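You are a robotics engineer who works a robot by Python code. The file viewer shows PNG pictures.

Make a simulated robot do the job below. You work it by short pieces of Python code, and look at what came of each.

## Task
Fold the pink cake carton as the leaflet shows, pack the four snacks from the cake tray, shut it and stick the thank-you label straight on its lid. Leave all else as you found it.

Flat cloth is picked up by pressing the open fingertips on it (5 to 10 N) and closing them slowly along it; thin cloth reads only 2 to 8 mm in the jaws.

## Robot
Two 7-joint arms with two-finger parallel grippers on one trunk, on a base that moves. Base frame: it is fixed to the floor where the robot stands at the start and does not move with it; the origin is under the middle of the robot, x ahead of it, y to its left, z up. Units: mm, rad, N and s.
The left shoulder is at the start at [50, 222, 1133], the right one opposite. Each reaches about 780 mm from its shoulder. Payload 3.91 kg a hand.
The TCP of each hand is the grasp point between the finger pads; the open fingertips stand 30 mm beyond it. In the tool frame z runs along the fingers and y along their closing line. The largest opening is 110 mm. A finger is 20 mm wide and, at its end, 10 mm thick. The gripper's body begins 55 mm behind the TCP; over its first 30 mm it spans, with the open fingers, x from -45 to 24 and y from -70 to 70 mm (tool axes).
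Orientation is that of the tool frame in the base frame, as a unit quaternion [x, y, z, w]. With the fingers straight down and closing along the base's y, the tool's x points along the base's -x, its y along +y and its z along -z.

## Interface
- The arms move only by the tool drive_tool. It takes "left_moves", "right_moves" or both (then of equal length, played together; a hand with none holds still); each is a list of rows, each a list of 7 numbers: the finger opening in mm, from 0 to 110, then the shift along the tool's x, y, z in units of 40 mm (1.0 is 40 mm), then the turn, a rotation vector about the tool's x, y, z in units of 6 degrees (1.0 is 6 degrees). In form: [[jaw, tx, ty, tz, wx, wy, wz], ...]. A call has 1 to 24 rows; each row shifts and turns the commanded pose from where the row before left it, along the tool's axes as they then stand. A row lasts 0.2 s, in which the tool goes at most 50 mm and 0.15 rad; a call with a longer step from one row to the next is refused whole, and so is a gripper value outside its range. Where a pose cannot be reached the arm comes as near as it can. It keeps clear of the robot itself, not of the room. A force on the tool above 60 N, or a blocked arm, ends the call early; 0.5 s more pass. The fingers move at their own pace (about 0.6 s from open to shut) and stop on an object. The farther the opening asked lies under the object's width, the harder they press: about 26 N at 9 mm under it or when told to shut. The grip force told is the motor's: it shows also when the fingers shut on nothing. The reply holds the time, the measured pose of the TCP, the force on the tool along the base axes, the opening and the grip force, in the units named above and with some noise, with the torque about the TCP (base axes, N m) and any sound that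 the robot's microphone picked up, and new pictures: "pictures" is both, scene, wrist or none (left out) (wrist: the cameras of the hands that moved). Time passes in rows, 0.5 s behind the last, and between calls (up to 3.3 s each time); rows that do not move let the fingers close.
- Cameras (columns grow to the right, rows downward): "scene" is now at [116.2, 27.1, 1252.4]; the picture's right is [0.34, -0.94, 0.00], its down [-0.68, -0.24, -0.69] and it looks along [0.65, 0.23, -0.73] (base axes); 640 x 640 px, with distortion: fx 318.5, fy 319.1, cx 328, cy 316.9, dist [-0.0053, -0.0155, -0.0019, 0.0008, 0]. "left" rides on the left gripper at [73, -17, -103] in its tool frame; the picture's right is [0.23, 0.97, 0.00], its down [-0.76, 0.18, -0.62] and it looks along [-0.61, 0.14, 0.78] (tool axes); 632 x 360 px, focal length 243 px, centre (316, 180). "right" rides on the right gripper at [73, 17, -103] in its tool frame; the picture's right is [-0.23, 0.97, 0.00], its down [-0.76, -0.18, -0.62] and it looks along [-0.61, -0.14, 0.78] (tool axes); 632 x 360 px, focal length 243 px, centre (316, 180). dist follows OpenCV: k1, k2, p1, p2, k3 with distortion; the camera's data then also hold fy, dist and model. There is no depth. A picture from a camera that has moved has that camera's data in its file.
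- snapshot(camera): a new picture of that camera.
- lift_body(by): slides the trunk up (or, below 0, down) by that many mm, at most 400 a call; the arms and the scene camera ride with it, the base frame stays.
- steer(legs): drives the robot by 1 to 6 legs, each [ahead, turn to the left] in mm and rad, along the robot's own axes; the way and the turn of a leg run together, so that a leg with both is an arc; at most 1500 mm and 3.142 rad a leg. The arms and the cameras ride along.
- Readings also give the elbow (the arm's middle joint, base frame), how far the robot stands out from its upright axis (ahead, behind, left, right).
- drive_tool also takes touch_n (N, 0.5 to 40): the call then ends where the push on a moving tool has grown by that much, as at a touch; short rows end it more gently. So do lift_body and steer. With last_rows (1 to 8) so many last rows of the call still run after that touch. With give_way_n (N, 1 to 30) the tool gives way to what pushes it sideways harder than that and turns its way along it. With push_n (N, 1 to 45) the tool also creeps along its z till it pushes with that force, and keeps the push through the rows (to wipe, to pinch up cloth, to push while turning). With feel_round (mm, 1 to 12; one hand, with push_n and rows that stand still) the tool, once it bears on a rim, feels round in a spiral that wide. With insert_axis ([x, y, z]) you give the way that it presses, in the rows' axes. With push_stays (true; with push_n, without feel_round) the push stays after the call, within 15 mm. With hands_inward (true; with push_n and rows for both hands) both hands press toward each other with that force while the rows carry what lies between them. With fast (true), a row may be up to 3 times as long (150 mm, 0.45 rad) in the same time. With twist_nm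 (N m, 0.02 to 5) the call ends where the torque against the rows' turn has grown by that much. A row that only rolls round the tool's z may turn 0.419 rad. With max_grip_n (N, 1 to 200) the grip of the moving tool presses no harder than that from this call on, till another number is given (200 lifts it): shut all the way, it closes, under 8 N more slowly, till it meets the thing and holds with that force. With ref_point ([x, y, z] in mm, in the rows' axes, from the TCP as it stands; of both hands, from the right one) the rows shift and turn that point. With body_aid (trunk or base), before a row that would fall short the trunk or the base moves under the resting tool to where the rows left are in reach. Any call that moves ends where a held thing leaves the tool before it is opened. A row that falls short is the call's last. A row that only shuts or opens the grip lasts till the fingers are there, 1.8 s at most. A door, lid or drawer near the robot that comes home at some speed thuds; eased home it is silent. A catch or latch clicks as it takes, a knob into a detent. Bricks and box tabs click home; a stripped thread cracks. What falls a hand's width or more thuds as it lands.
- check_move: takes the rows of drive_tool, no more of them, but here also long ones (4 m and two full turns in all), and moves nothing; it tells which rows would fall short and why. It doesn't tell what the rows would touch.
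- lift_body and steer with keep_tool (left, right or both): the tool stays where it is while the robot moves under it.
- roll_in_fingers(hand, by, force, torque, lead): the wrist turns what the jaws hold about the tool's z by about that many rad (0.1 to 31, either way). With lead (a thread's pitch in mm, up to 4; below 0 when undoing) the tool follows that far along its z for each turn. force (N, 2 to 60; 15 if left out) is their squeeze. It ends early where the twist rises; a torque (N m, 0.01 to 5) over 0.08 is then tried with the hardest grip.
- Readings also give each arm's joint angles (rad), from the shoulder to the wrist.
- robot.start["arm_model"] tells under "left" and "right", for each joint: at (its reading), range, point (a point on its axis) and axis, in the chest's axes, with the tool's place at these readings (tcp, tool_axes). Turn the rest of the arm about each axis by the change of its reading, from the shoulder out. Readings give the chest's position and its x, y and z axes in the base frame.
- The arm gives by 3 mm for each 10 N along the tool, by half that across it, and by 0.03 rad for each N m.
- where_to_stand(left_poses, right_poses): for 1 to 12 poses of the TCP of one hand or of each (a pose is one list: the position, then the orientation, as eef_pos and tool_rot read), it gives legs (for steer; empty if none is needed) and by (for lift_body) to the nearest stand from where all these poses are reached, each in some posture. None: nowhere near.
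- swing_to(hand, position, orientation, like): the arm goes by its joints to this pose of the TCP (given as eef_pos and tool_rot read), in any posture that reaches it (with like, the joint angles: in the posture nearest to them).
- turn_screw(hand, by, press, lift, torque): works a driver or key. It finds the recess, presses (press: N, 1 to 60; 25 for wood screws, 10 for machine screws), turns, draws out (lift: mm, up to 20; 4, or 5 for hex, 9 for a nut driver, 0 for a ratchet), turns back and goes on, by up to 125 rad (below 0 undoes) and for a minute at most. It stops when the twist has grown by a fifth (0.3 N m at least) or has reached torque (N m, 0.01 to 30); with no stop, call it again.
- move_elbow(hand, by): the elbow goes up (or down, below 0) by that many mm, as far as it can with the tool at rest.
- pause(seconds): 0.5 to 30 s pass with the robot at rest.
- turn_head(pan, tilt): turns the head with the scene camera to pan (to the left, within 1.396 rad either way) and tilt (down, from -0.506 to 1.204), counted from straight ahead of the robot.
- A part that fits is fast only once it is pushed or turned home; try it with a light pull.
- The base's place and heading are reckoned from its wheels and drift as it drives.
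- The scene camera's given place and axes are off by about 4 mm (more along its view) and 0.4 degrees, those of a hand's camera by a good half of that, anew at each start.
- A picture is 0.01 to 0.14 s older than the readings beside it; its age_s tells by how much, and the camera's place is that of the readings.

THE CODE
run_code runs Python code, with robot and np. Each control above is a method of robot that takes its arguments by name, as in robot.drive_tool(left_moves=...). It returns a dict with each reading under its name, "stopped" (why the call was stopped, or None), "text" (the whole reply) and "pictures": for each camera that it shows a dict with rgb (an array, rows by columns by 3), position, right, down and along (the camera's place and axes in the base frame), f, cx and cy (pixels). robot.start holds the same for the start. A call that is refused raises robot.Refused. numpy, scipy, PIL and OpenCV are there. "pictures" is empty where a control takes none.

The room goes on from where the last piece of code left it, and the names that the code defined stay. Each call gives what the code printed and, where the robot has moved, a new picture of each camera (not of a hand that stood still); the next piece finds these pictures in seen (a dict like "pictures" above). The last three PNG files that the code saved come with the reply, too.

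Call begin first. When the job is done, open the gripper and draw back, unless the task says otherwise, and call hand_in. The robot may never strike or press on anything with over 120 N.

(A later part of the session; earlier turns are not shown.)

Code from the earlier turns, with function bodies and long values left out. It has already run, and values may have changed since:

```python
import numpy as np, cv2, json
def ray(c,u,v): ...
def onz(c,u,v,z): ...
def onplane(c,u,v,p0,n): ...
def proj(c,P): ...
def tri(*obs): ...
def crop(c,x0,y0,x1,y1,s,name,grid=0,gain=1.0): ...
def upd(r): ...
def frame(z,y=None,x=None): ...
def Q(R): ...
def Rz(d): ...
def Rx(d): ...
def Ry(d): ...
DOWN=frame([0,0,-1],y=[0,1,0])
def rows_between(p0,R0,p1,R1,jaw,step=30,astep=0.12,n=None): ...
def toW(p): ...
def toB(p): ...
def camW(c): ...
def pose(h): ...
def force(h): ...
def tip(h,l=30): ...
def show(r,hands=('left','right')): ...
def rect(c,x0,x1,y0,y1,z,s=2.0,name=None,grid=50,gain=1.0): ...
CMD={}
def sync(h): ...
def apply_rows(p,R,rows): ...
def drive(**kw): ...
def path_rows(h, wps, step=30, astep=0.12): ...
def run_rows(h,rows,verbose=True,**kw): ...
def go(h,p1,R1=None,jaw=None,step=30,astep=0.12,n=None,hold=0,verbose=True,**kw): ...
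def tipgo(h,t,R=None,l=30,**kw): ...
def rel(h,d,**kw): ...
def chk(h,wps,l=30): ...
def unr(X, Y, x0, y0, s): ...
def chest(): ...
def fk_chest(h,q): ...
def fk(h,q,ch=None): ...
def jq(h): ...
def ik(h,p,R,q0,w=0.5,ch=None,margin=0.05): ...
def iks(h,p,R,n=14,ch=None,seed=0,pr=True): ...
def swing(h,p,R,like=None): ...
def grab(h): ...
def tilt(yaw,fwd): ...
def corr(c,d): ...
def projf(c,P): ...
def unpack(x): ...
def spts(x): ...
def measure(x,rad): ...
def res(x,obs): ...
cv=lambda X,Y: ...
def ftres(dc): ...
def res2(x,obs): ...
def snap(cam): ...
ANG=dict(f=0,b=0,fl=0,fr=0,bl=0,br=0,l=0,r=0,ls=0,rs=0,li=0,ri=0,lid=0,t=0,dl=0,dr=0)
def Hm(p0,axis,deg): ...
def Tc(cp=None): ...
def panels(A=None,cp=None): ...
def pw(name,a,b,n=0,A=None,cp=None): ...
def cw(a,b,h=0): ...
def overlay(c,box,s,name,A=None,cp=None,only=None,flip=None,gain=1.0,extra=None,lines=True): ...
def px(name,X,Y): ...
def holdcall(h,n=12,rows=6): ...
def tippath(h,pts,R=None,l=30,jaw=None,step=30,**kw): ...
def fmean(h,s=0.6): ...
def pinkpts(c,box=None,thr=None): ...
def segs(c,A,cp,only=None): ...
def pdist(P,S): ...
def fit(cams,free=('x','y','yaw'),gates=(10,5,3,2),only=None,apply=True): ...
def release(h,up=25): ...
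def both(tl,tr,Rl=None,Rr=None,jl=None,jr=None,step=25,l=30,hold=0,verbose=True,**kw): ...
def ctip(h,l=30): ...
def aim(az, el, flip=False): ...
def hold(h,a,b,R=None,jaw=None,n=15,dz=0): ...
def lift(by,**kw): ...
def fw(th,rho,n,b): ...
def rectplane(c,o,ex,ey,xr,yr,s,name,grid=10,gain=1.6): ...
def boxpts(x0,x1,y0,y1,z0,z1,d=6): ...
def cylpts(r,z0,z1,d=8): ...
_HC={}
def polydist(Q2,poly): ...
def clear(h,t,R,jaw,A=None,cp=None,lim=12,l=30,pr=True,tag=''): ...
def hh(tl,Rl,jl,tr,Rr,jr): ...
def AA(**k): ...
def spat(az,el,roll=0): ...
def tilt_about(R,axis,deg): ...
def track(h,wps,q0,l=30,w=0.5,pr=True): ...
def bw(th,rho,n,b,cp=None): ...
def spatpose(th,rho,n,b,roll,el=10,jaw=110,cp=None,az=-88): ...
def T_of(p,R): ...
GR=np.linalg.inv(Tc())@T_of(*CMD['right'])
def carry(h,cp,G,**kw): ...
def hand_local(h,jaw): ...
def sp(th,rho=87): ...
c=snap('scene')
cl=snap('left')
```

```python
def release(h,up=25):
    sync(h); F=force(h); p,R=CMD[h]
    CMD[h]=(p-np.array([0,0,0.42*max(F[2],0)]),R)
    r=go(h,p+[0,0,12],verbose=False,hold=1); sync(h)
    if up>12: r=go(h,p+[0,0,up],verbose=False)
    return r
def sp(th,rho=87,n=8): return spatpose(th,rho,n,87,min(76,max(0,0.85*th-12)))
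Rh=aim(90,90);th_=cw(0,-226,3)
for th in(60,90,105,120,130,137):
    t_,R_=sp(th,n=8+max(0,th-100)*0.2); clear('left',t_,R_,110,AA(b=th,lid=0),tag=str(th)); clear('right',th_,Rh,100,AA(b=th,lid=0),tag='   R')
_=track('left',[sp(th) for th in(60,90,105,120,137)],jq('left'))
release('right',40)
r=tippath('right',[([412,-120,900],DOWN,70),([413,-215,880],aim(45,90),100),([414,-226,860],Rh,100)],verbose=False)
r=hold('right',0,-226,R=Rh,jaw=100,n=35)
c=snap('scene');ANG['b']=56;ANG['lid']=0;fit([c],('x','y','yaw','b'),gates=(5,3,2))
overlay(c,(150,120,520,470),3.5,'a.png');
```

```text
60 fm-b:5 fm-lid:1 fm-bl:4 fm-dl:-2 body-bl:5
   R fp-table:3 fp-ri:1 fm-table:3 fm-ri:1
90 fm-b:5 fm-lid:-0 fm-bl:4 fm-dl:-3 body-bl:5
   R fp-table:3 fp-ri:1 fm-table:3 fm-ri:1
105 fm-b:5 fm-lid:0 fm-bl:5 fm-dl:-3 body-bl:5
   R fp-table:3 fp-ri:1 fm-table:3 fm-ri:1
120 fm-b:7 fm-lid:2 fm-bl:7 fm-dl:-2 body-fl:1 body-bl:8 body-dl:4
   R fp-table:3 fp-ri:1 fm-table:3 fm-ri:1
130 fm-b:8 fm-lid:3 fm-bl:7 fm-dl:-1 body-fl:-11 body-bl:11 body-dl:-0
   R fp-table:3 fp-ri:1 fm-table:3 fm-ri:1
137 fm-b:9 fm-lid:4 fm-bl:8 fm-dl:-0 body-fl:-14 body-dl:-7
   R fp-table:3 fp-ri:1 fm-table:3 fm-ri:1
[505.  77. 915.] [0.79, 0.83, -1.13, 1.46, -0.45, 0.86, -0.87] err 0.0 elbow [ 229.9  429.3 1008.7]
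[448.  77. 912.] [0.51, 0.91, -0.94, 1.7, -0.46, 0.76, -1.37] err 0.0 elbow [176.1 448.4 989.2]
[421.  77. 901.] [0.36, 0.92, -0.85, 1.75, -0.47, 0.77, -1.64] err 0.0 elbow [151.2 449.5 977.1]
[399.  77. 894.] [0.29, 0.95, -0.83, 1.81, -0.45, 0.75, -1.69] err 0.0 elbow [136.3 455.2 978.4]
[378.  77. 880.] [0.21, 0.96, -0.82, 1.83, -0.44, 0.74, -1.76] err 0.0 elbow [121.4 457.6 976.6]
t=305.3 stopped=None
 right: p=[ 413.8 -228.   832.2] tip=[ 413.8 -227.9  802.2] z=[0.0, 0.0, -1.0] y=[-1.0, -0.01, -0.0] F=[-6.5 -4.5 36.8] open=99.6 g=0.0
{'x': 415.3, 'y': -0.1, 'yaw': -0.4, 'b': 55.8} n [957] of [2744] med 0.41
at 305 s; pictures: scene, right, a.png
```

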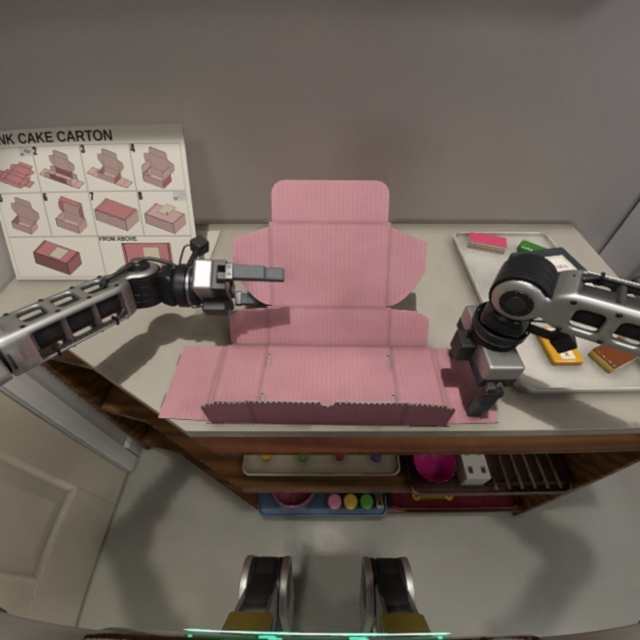

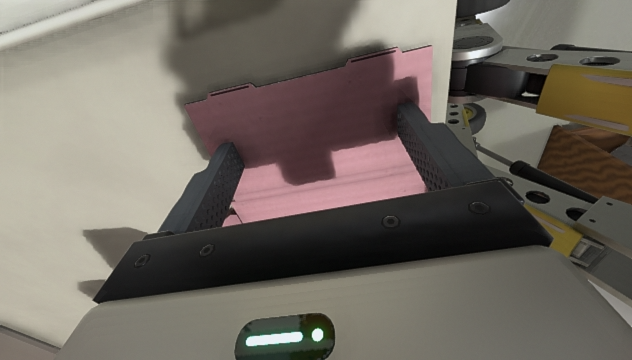

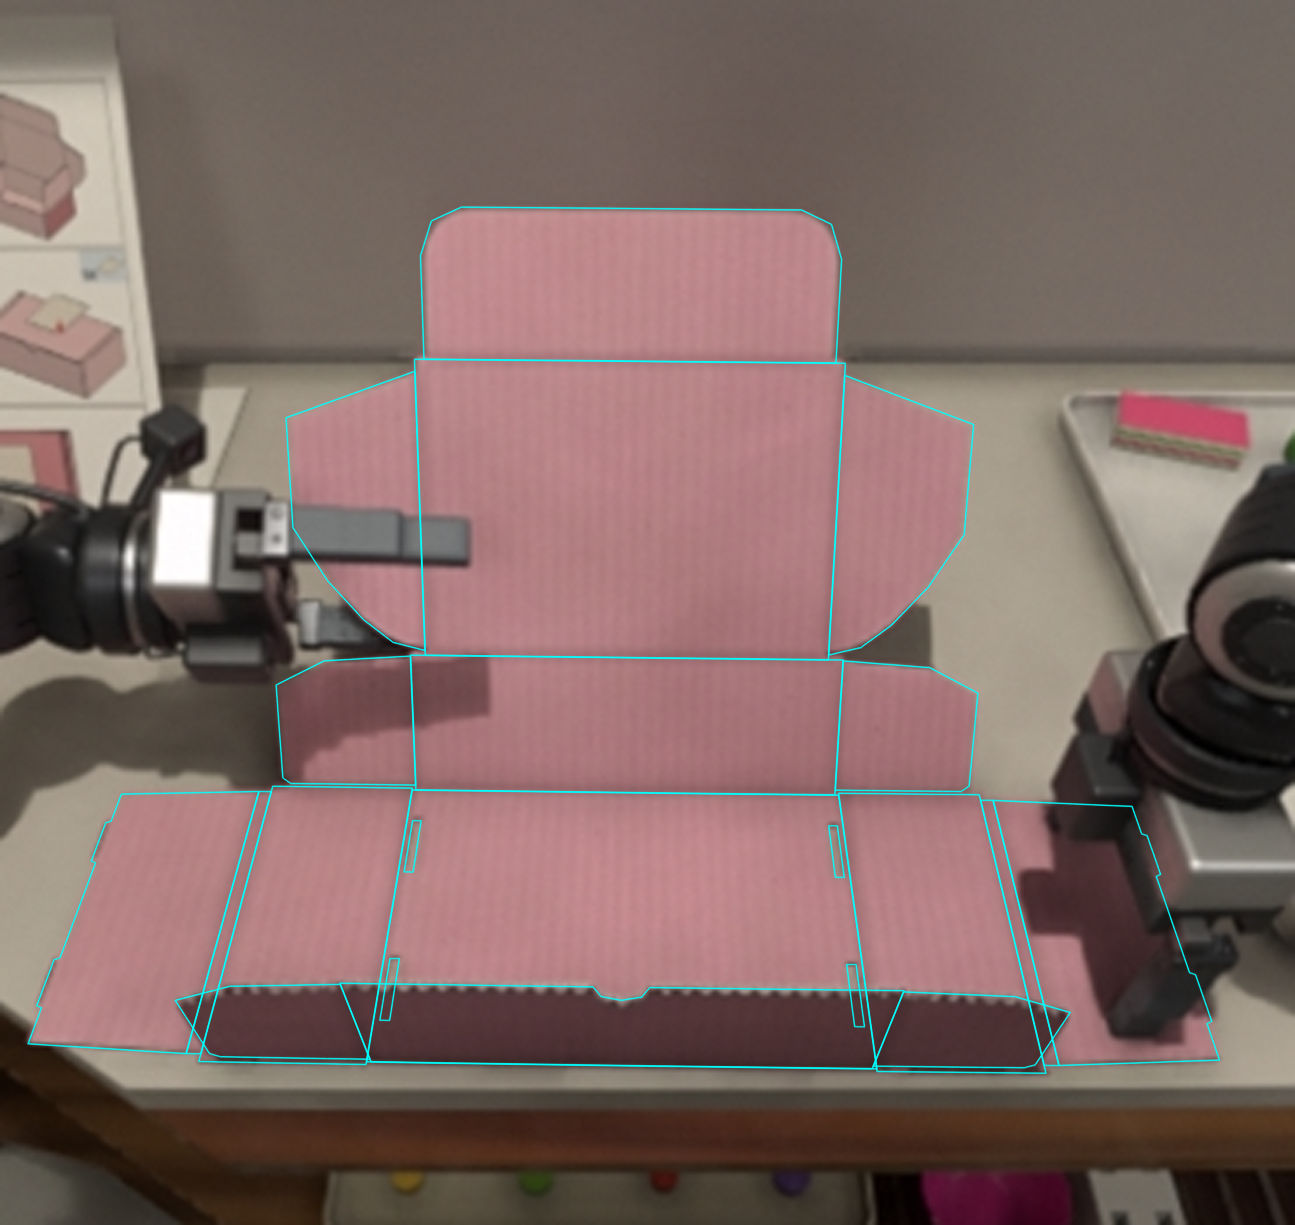

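```python
def sp(th,rho=87):
    el=np.interp(th,[56,110],[10,-12]); n=np.interp(th,[56,85,100,137],[8,2,3,6])
    return spatpose(th,rho,n,88,min(105,max(0,0.85*th-12)),el=el,az=-90)
for th in(56,70,85,100,110,120,130,137):
    t_,R_=sp(th); clear('left',t_,R_,110,AA(b=th,lid=0),tag=str(th))
_=track('left',[sp(th) for th in(56,70,85,100,120,137)],jq('left'))
```

```text
56 fm-b:5 fm-lid:1 fm-bl:6 fm-dl:-2 body-bl:8
70 fm-b:4 fm-lid:-1 fm-bl:4 fm-dl:-2 body-bl:7
85 fm-b:3 fm-lid:-3 fm-bl:3 fm-dl:-3 body-bl:5
100 fm-b:3 fm-lid:-3 fm-bl:3 fm-dl:-1 body-bl:2
110 fm-b:4 fm-lid:-2 fm-bl:4 fm-dl:1 body-bl:2
120 fp-f:1 fp-fl:-9 fm-b:4 fm-lid:-2 fm-bl:4 fm-dl:1 body-bl:2
130 fp-f:10 fp-fl:-4 fm-b:4 fm-lid:-1 fm-bl:5 fm-dl:2 body-fl:11 body-bl:2
137 fp-fl:-0 fm-b:5 fm-lid:-1 fm-bl:5 fm-dl:2 body-table:5 body-fl:9 body-bl:2 body-l:7 body-ls:3 body-li:3
[513.  78. 913.] [0.86, 0.79, -1.17, 1.38, -0.47, 0.92, -0.79] err 0.0 elbow [ 242.5  422.  1014.2]
[483.  83. 918.] [0.75, 0.82, -1.08, 1.43, -0.43, 1.0, -1.06] err 0.0 elbow [ 222.6  428.7 1001. ]
[451.  89. 915.] [0.65, 0.82, -1.01, 1.44, -0.42, 1.11, -1.32] err 0.0 elbow [208.  430.2 989.5]
[425.  95. 903.] [0.61, 0.8, -0.98, 1.4, -0.45, 1.25, -1.57] err 0.0 elbow [203.6 425.7 980.4]
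[396.  99. 879.] [0.55, 0.8, -0.95, 1.4, -0.54, 1.32, -1.87] err 0.0 elbow [193.6 425.6 973. ]
[378. 100. 852.] [0.47, 0.81, -0.92, 1.44, -0.61, 1.29, -2.14] err 0.0 elbow [178.3 427.9 965.8]
at 305 s; pictures: none, as the robot has not moved
```

```python
def sp(th,rho=87):
    el=np.interp(th,[56,110],[10,-12]); n=np.interp(th,[56,85,100,120,137],[8,3,5,7,9])
    return spatpose(th,rho,n,np.interp(th,[56,110],[88,91]),min(70,max(0,0.85*th-12)),el=el,az=-90)
for th in(85,100,110,120,130,137):
    t_,R_=sp(th); clear('left',t_,R_,110,AA(b=th,lid=0),tag=str(th))
```

```text
85 fm-b:3 fm-lid:-2 fm-bl:4 fm-dl:-2 body-bl:6
100 fm-b:4 fm-lid:-1 fm-bl:4 fm-dl:0 body-bl:3
110 fm-b:4 fm-lid:-2 fm-bl:4 fm-dl:0 body-bl:2
120 fm-b:4 fm-lid:-2 fm-bl:4 fm-dl:-0 body-bl:-1
130 fm-b:3 fm-lid:-2 fm-bl:3 fm-dl:-0 body-bl:1
137 fm-b:3 fm-lid:-1 fm-bl:2 fm-dl:-0 body-bl:0
at 305 s; pictures: none, as the robot has not moved
```

```python
r=tippath('left',[sp(th,90) for th in(50,60,70,80,90,100,108,115,121)]);print(fmean('left'),force('right'))
c=snap('scene');cl=snap('left');ANG['b']=120;fit([c],('b',),gates=(12,8,5,3,2));fit([c],('x','y','yaw','b','lid'),gates=(3,2))
overlay(c,(130,150,530,500),3.3,'a.png');overlay(snap('right'),(0,0,632,260),2.4,'b.png');
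```

```text
t=308.2 stopped=None
 left: p=[402.6 131.5 897.3] tip=[396.8 102.1 899.5] z=[-0.19, -0.98, 0.07] y=[-0.92, 0.21, 0.33] F=[ 3.5 -0.1  0. ] open=109.8 g=0.0
[ 2.3 -1.7  0.2] [-7.1 -4.6 34.7]
{'b': 113.3} n [509] of [2131] med 0.27
{'x': 414.9, 'y': -0.3, 'yaw': -0.2, 'b': 113.0, 'lid': 3.4} n [507] of [2131] med 0.21
at 309 s; pictures: scene, left, a.png, b.png
```

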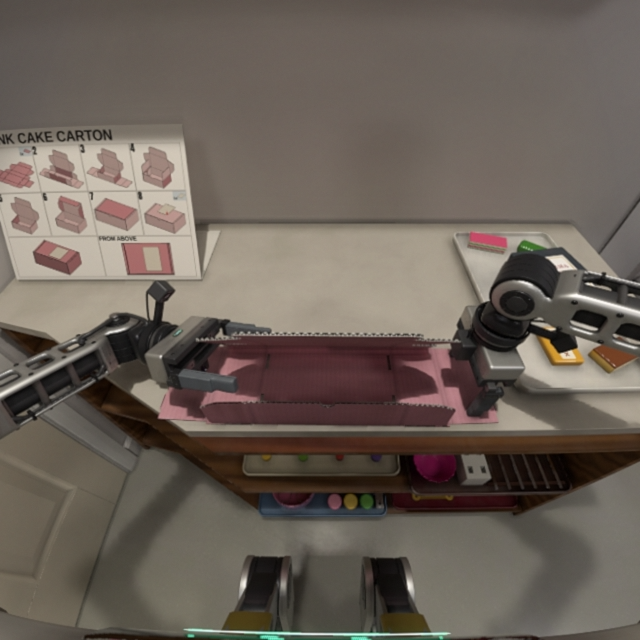

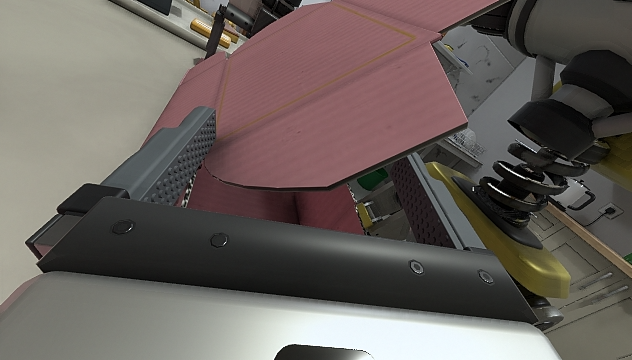

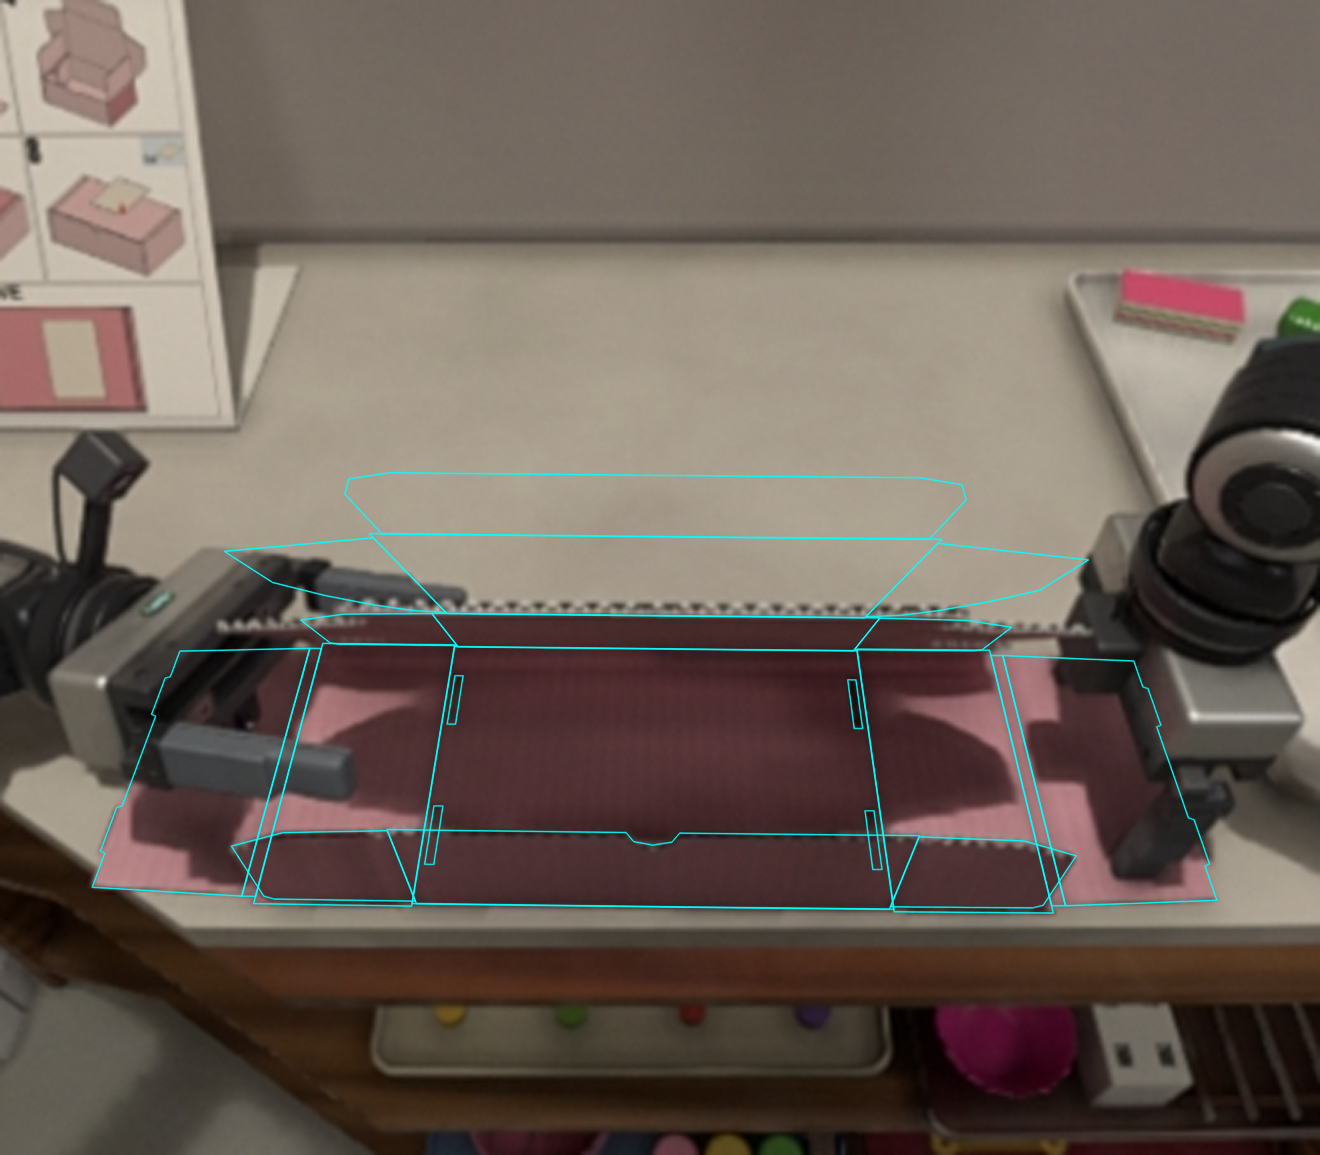

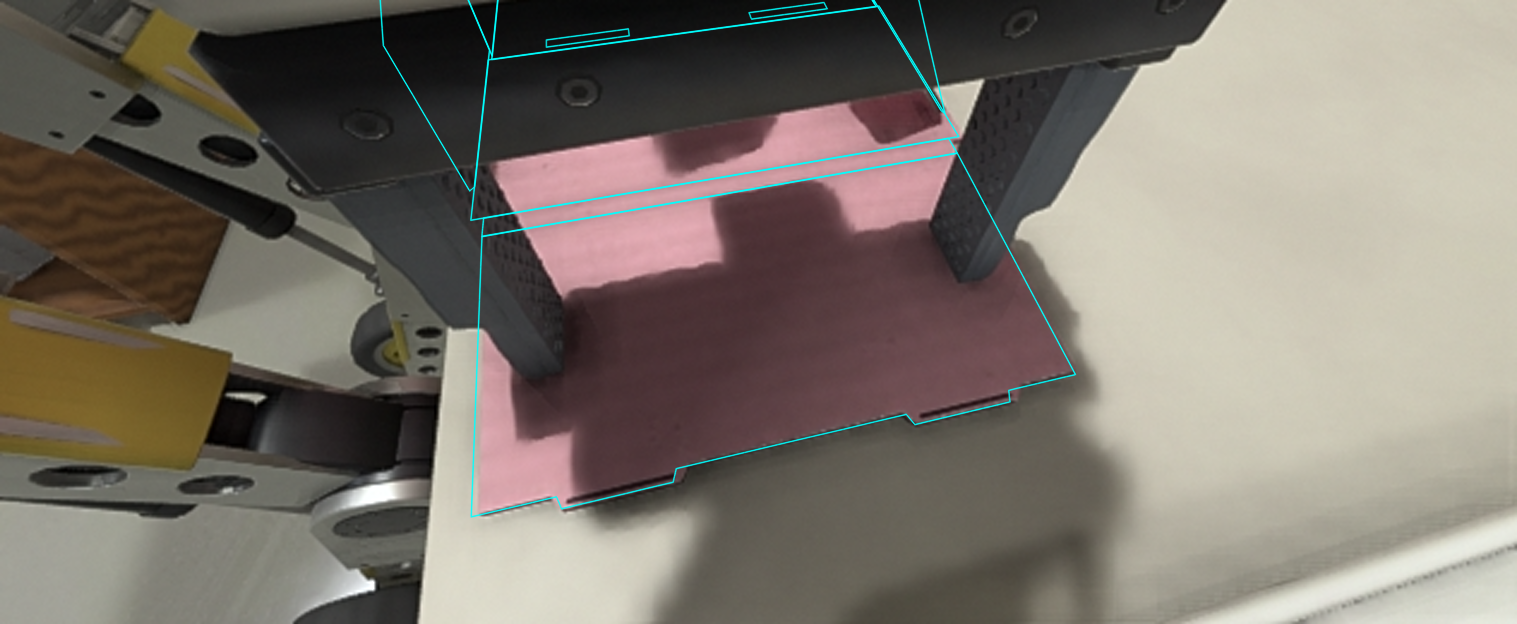

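```python
r=tippath('left',[sp(th,90) for th in(125,129,133)]);print(fmean('left'),force('right'))
c=snap('scene');cl=snap('left');ANG['b']=131;ANG['lid']=4
overlay(c,(130,150,530,500),3.3,'a.png')
r=tippath('left',[sp(th,90) for th in(125,115,105,95,85,75)])
c=snap('scene');cl=snap('left');ANG['b']=88;ANG['lid']=0;fit([c],('b',),gates=(12,8,5,3,2));fit([c],('x','y','yaw','b'),gates=(3,2))
overlay(c,(130,150,530,500),3.3,'b.png');overlay(cl,(0,0,632,260),2.4,'c.png');
```

```text
t=309.9 stopped=None
 left: p=[389.  132.6 889.8] tip=[383.1 103.2 892. ] z=[-0.19, -0.98, 0.07] y=[-0.92, 0.21, 0.32] F=[3.7 1.2 0.7] open=109.8 g=0.1
[ 3.4 -0.9  1.3] [-7.1 -4.4 35.1]
t=312.5 stopped=None
 left: p=[470.2 116.9 923. ] tip=[471.2  86.9 922.2] z=[0.03, -1.0, -0.03] y=[-0.79, -0.04, 0.61] F=[ 0.6  0.1 -0.1] open=109.8 g=0.1
{'b': 94.3} n [943] of [2599] med 0.3
{'x': 414.7, 'y': 0.3, 'yaw': -0.2, 'b': 94.3} n [966] of [2599] med 0.34
at 312 s; pictures: scene, left, a.png, b.png, c.png
```

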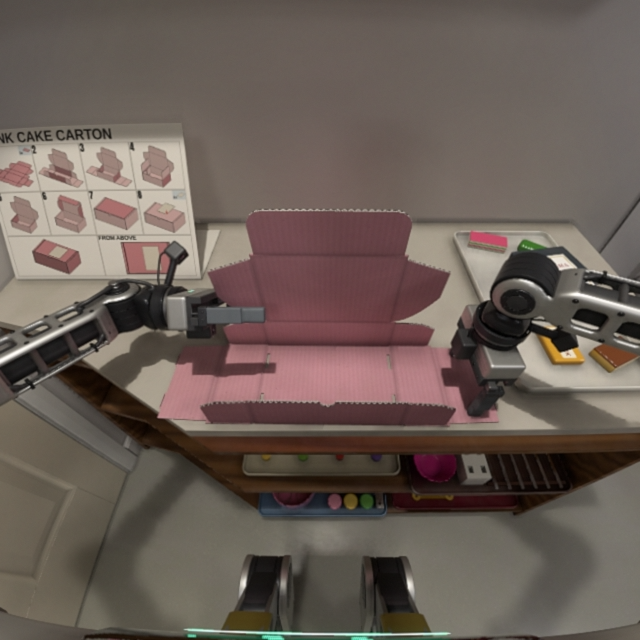

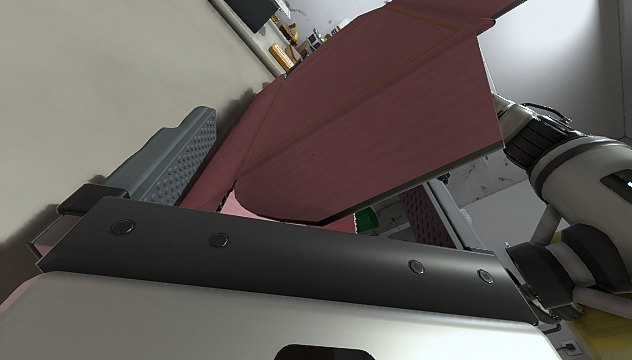

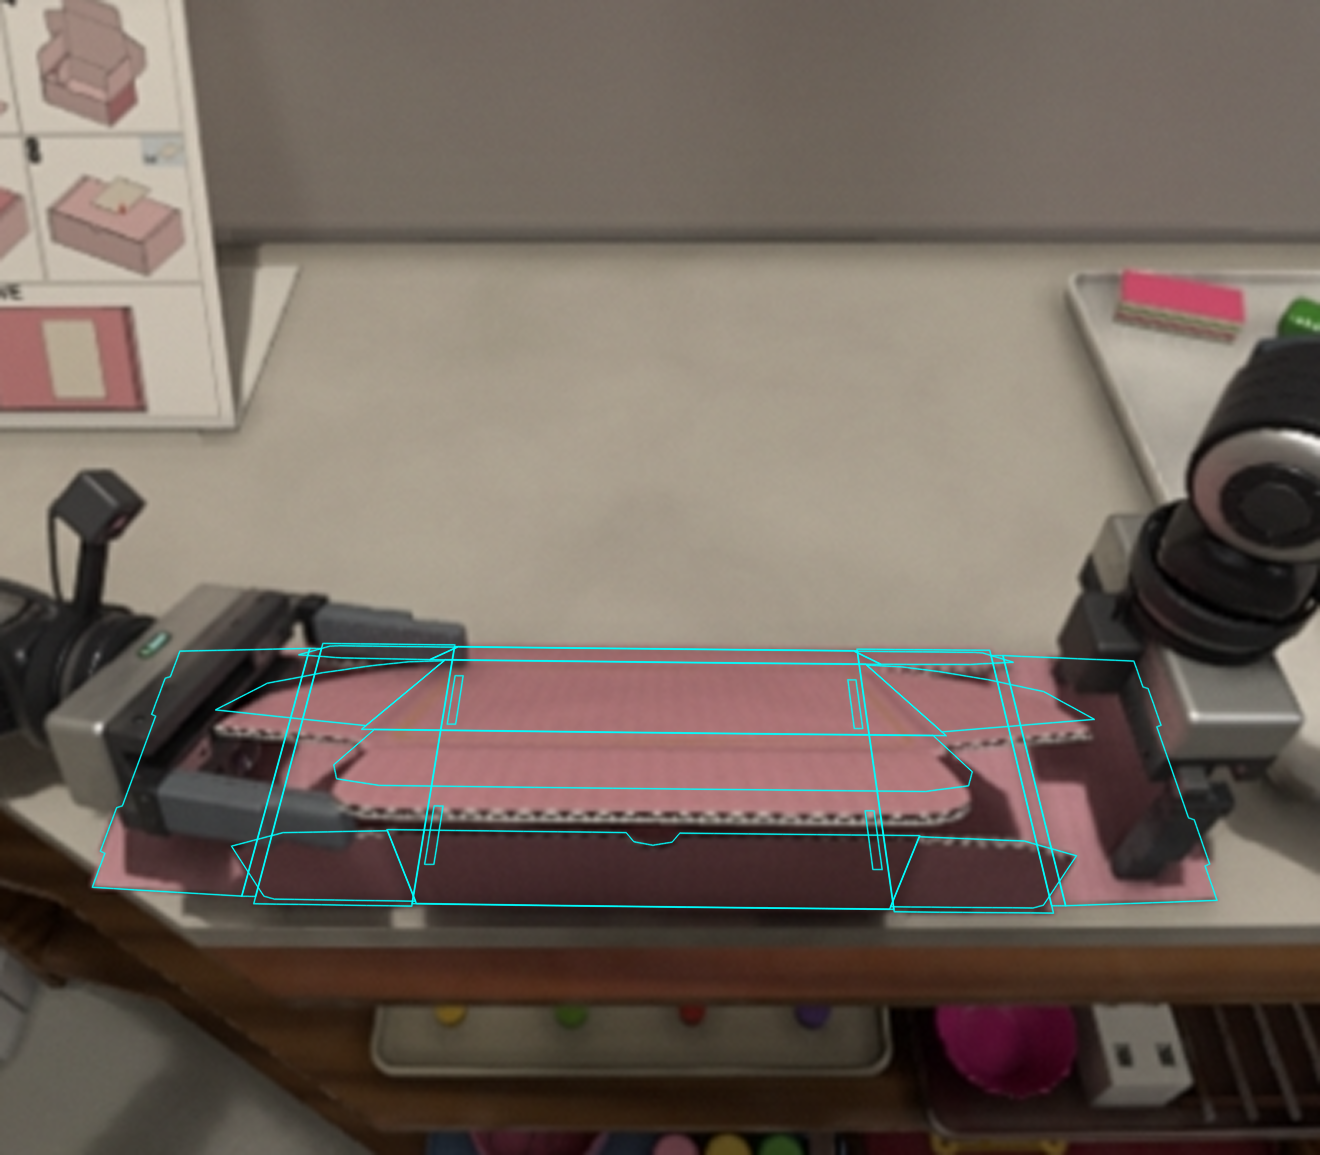

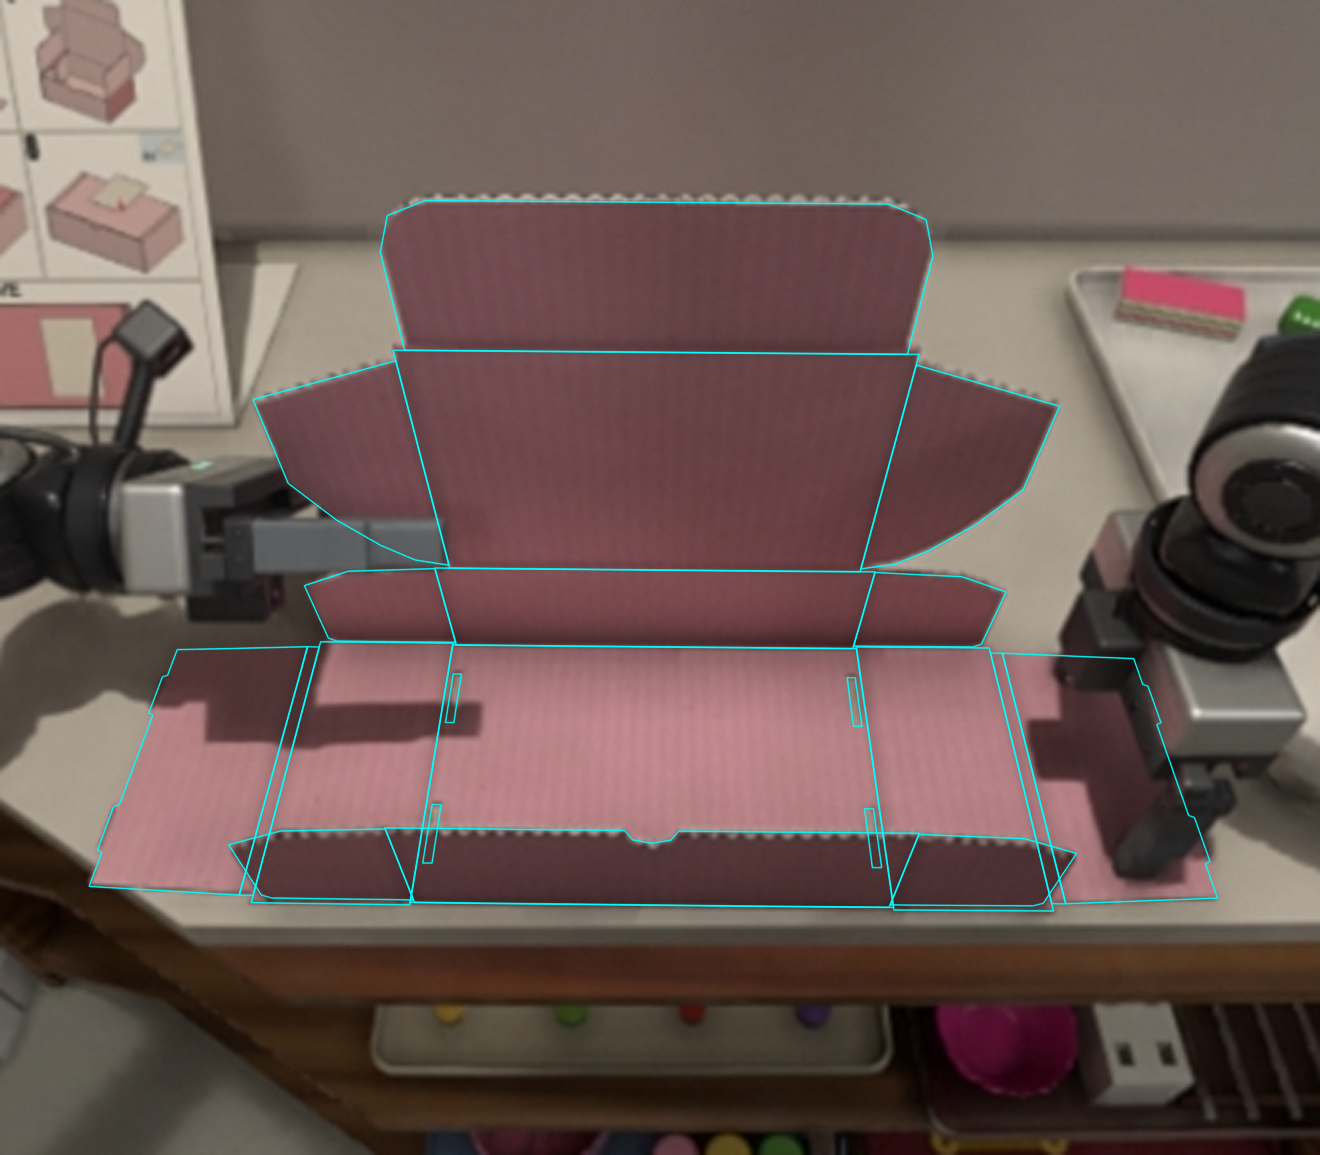

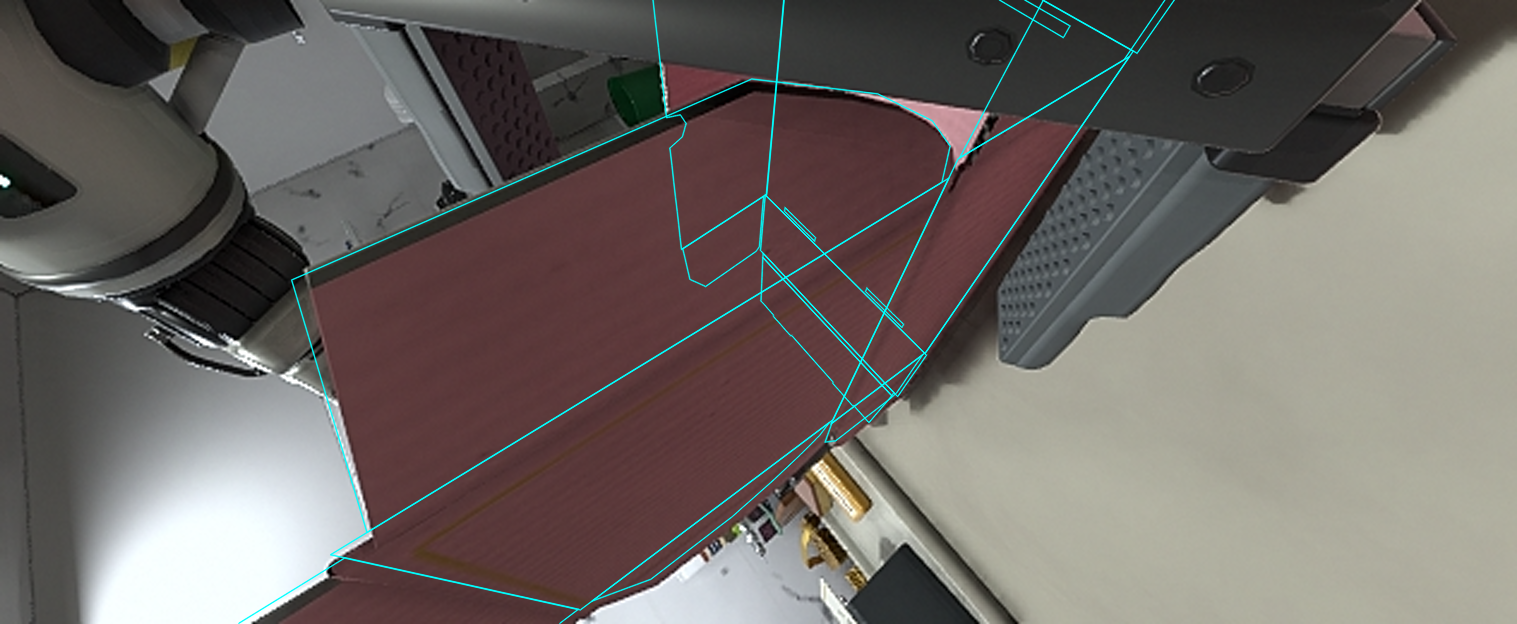

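```python
def sp2(th,rho=88,n=1.5,b=89):
    R=spat(-90,3,min(th,85)); return bw(th,rho,-n,b)-R[:,1]*55,R
for th in(105,94,80,68):
    t_,R_=sp2(th); clear('left',t_,R_,110,AA(b=min(94,th),lid=0),tag=str(th))
t_,R_=sp2(105); tm=(t_+ctip('left'))/2; clear('left',tm,spat(-90,1,70),110)
r=tippath('left',[sp2(105),sp2(96)],verbose=False)
for tgt in (78,70):
    r=tippath('left',[sp2(th) for th in np.linspace(92,tgt,4)],verbose=False);F=fmean('left')
    c=snap('scene');ANG['b']=tgt;fit([c],('b',),gates=(12,8,5,3,2))
    r=tippath('left',[sp2(th) for th in(86,100)],verbose=False)
    c=snap('scene');ANG['b']=91;fit([c],('b',),gates=(12,8,5,3,2));print(tgt,F)
    if ANG['b']<90.5: break
overlay(c,(130,150,530,500),3.3,'b.png');
```

```text
105 body-bl:-7
94 fp-b:5 fp-lid:-1 fp-bl:7 fp-dl:-0 body-bl:4
80 fp-b:5 fp-lid:0 fp-bl:6 fp-dl:1 body-bl:4
68 fp-b:5 fp-lid:0 fp-bl:5 fp-dl:1 body-table:12 body-bl:4
 body-bl:-1 body-dl:8
{'b': 78.5} n [969] of [2667] med 0.32
{'b': 78.7} n [1000] of [2837] med 0.33
78 [-0.9  1.2 -0.5]
at 318 s; pictures: scene, left, b.png
```

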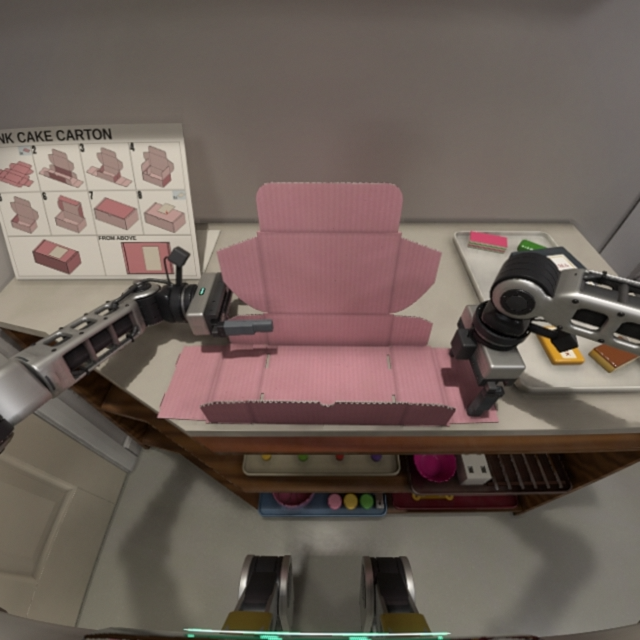

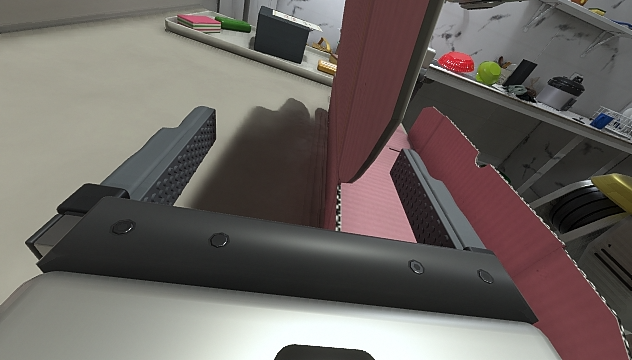

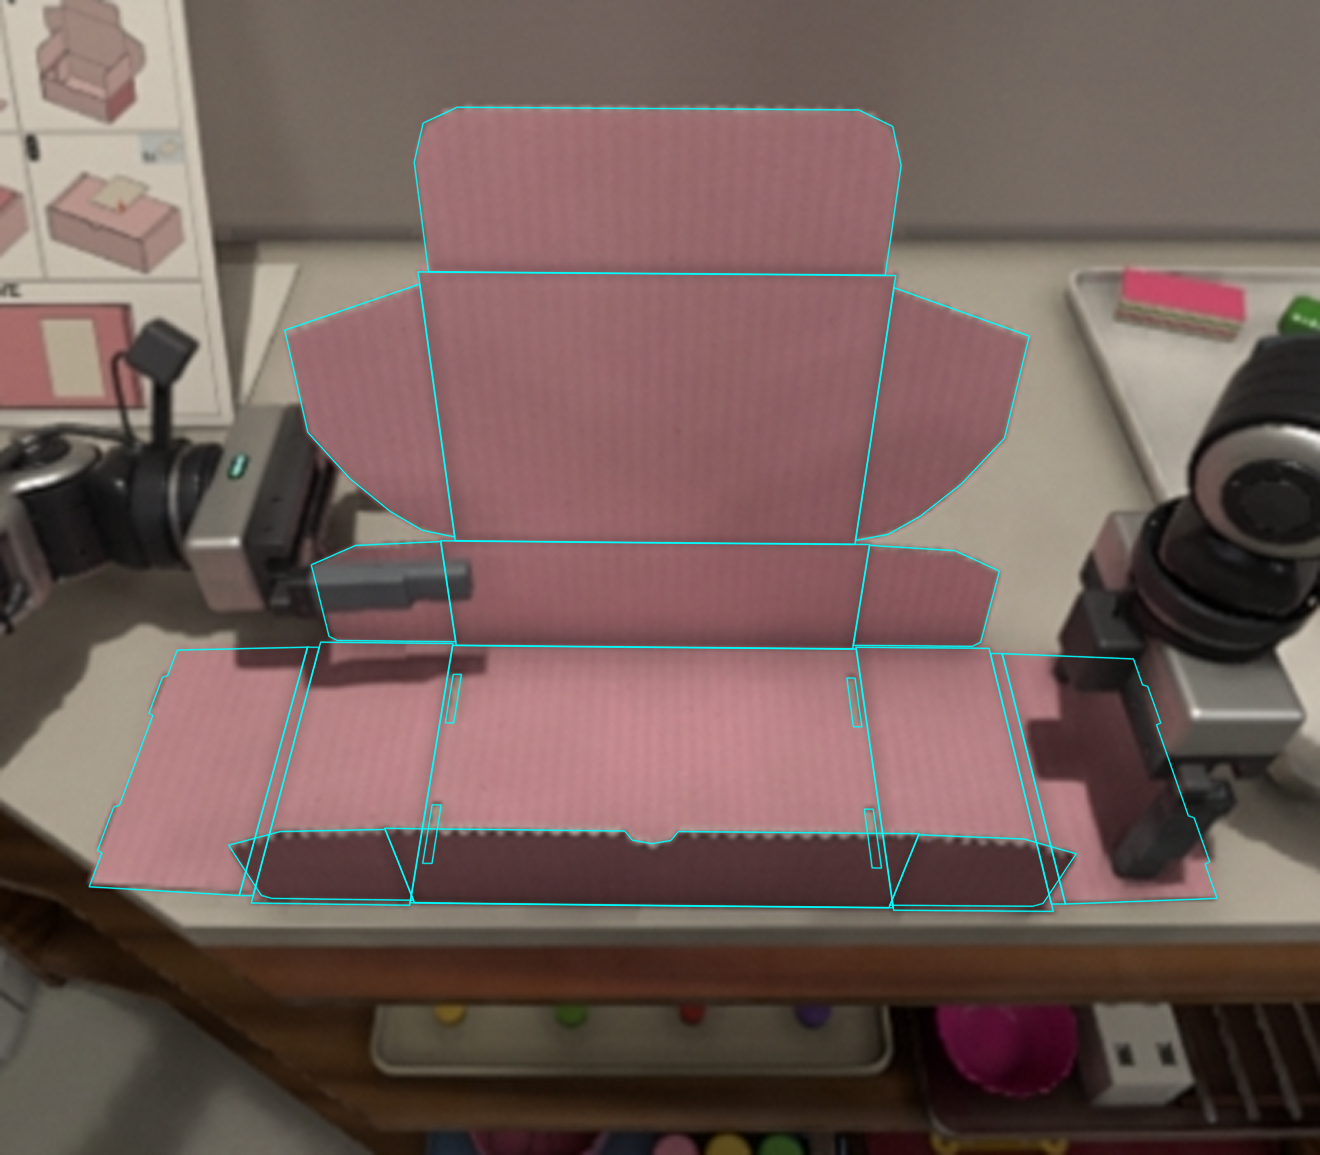

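```python
def sp3(th,rho=90,n=2):
    R=spat(-90,0,70); return bw(th,rho,n,92)+R[:,1]*55,R
r=tippath('left',[sp3(68),sp3(78),sp3(83),sp3(87)],verbose=False);F=fmean('left')
c=snap('scene');ANG['b']=88;fit([c],('b',),gates=(12,8,5,3,2))
r=tippath('left',[sp3(70)],verbose=False)
c=snap('scene');fit([c],('b',),gates=(12,8,5,3,2));print(F)
t_,R_=sp3(70);r=tippath('left',[(t_+[0,100,10],R_)])
c=snap('scene');fit([c],('x','y','yaw','b','f'),gates=(5,3,2))
overlay(c,(130,150,530,500),3.3,'b.png');
```

```text
{'b': 90.1} n [957] of [2691] med 0.34
{'b': 90.0} n [1013] of [2671] med 0.35
[-0.1  0.8  0.1]
t=321.8 stopped=None
 left: p=[470.8 223.3 913.7] tip=[470.7 193.3 913.7] z=[-0.0, -1.0, 0.0] y=[-0.94, 0.0, 0.34] F=[-0.1 -0.5  0. ] open=109.8 g=0.1
{'x': 414.8, 'y': 0.3, 'yaw': -0.2, 'b': 90.1, 'f': 90.1} n [1020] of [2590] med 0.33
at 322 s; pictures: scene, left, b.png
```

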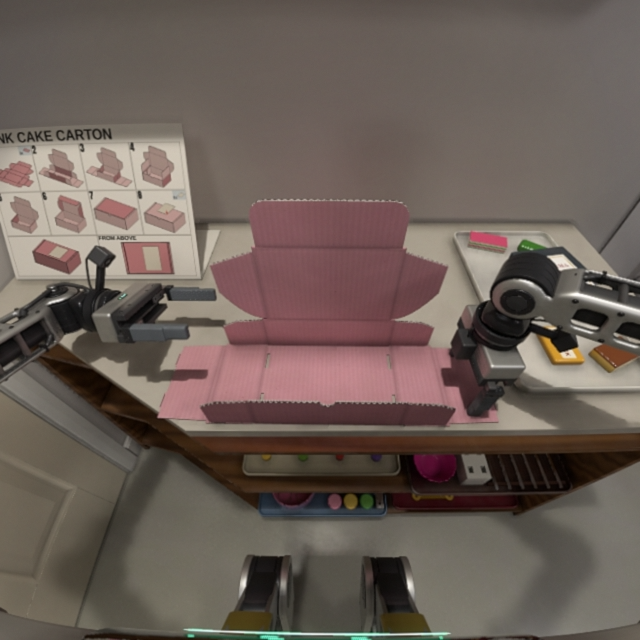

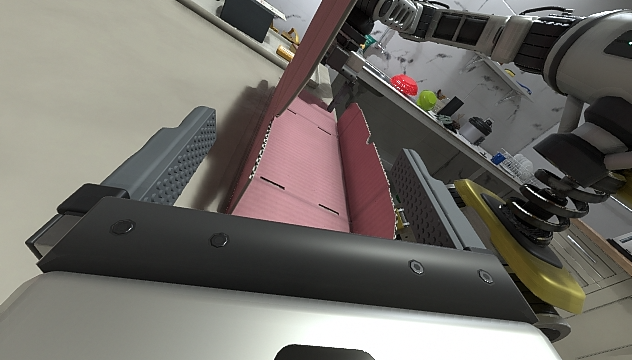

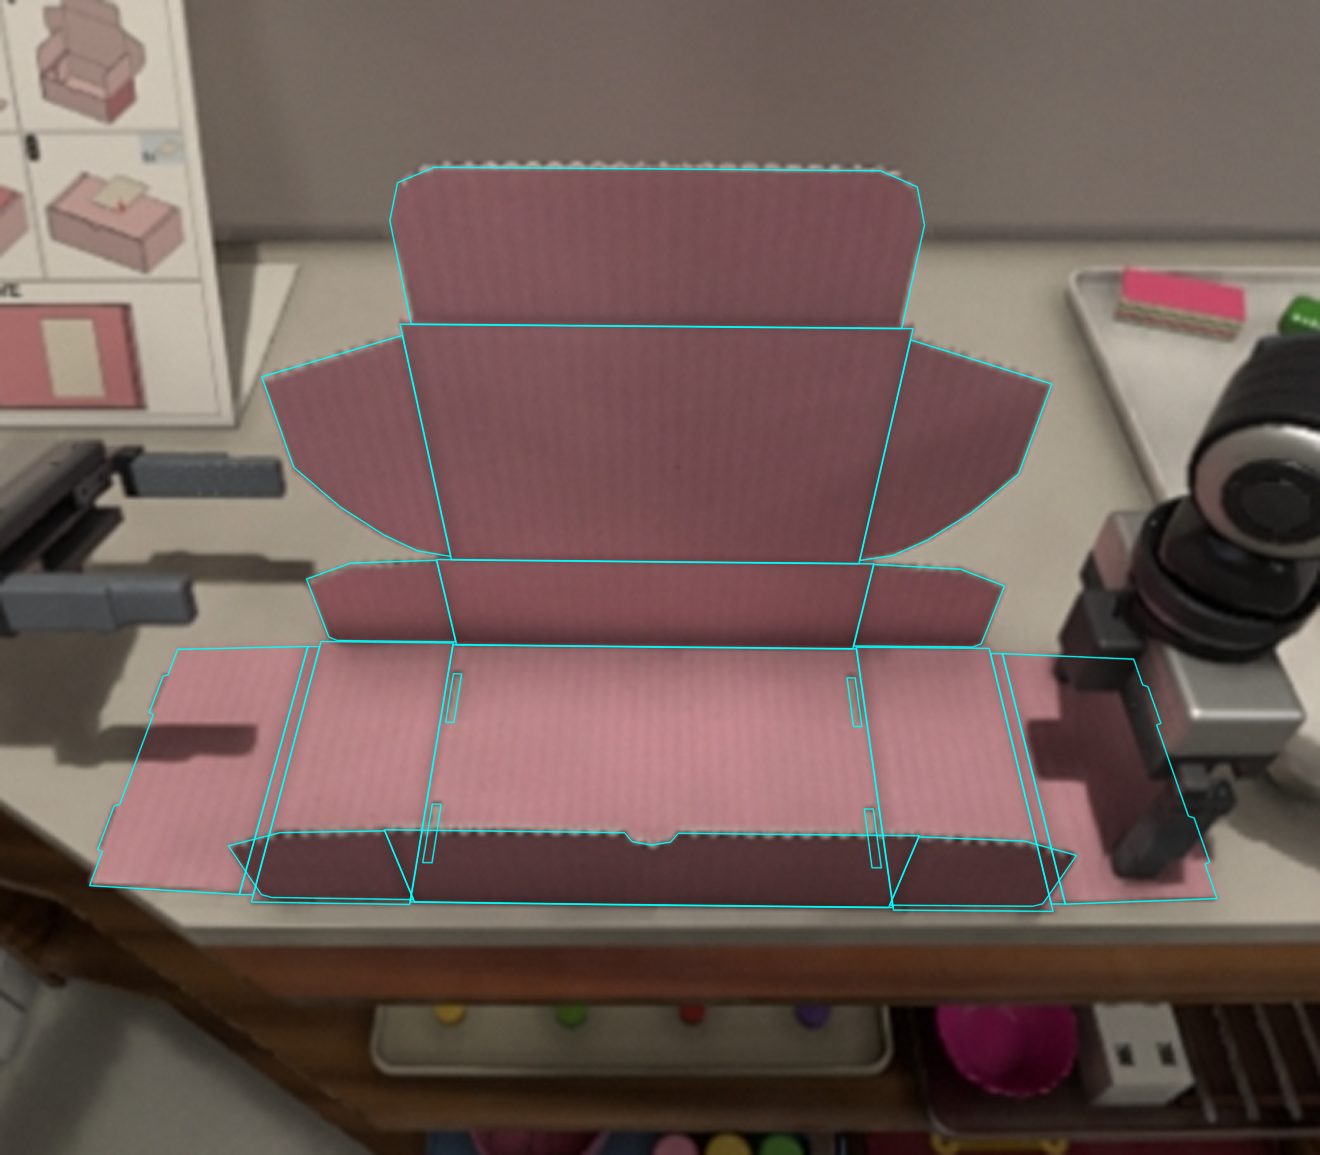

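```python
def touch_pose(R,jaw,name,A,uv,side=-1,h='left',gap=0,cp=None,parts=('fp','fm'),free=False):
    # tip centre such that the fingers just touch panel `name` on its outer (side=-1) or inner (+1) face, over panel point uv
    T,poly=panels(A,cp)[name];n=T[:3,2]*side
    L=np.vstack([hand_local(h,jaw)[k] for k in parts])-[0,0,30]
    t0=(T@[uv[0],uv[1],0,1])[:3];q=(L@R.T+t0-T[:3,3])@T[:3,:3]
    m=polydist(q[:,:2],poly)<1.0
    if free or not m.any(): m[:]=True
    return t0+n*(1.35+gap-(q[m,2]*side).min())
Re=aim(-90,28,flip=True);print(Re.round(2))
def ear(name,psi,R,h,rho=47,hh_=24,gap=0):
    sa=1 if name[0]=='b' else -1;s=1 if name[1]=='l' else -1
    return touch_pose(R,0,name,AA(**{name:psi}),(sa*(73.3+hh_),s*(109.5+rho)),h=h,gap=gap)
for nm in('bl','fl'):
    for psi in(0,30,60,90,115,135):
        t_=ear(nm,psi,Re,'left'); clear('left',t_,Re,0,AA(**{nm:psi}),tag=f'{nm} {psi} {t_}')
_=track('left',[([480,230,900],Re)]+[(ear(nm,psi,Re,'left'),Re) for nm in('bl','fl') for psi in(0,90,135)],jq('left'))
```

```text
[[ 0.  -1.   0. ]
 [-0.5 -0.  -0.9]
 [ 0.9  0.  -0.5]]
bl 0 [503.6 156.4 825.3] fp-bl:0
bl 30 [475.9 156.4 825.3] fp-bl:0 fm-bl:9
bl 60 [453.2 142.2 825.3] fp-bl:0 fm-bl:5
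bl 90 [441.6 115.8 825.3] fp-bl:0 fm-bl:0
bl 115 [441.8  98.7 825.3] fp-bl:4 fm-bl:0 cam-dl:6
bl 135 [446.9  84.7 825.3] fp-bl:7 fm-bl:0 cam-dl:0
fl 0 [327.4 157.1 825.3] fm-fl:0
fl 30 [355.  156.9 825.3] fp-fl:9 fm-fl:0
fl 60 [377.6 142.4 825.3] fp-fl:5 fm-fl:0
fl 90 [389.  116.  825.3] fp-fl:0 fm-fl:0
fl 115 [388.7  99.  825.3] fp-fl:0 fm-fl:4
fl 135 [383.4  85.  825.3] fp-fl:0 fm-fl:7
[480 230 900] [0.8, 1.03, -0.93, 1.36, -0.82, 1.31, -1.57] err 0.0 elbow [ 198.   470.4 1045. ]
[504. 156. 825.] [0.78, 0.79, -1.01, 1.21, -0.92, 1.18, -1.63] err 0.0 elbow [ 233.7  422.3 1002.1]
[442. 116. 825.] [0.66, 0.91, -1.04, 1.57, -0.96, 0.96, -1.51] err 0.0 elbow [ 198.6  447.2 1002.9]
[447.  85. 825.] [0.69, 0.84, -1.08, 1.57, -1.02, 0.91, -1.44] err 0.0 elbow [212.4 433.4 995.6]
[327. 157. 825.] [0.41, 1.27, -1.05, 1.94, -0.79, 0.78, -1.72] err 0.0 elbow [ 120.1  502.8 1060.6]
[389. 116. 825.] [0.6, 1.05, -1.11, 1.78, -0.92, 0.82, -1.53] err 0.0 elbow [ 169.6  472.7 1022.4]
[383.  85. 825.] [0.63, 1.0, -1.16, 1.83, -1.01, 0.75, -1.43] err 0.0 elbow [ 179.2  464.3 1014.5]
at 322 s; pictures: none, as the robot has not moved
```

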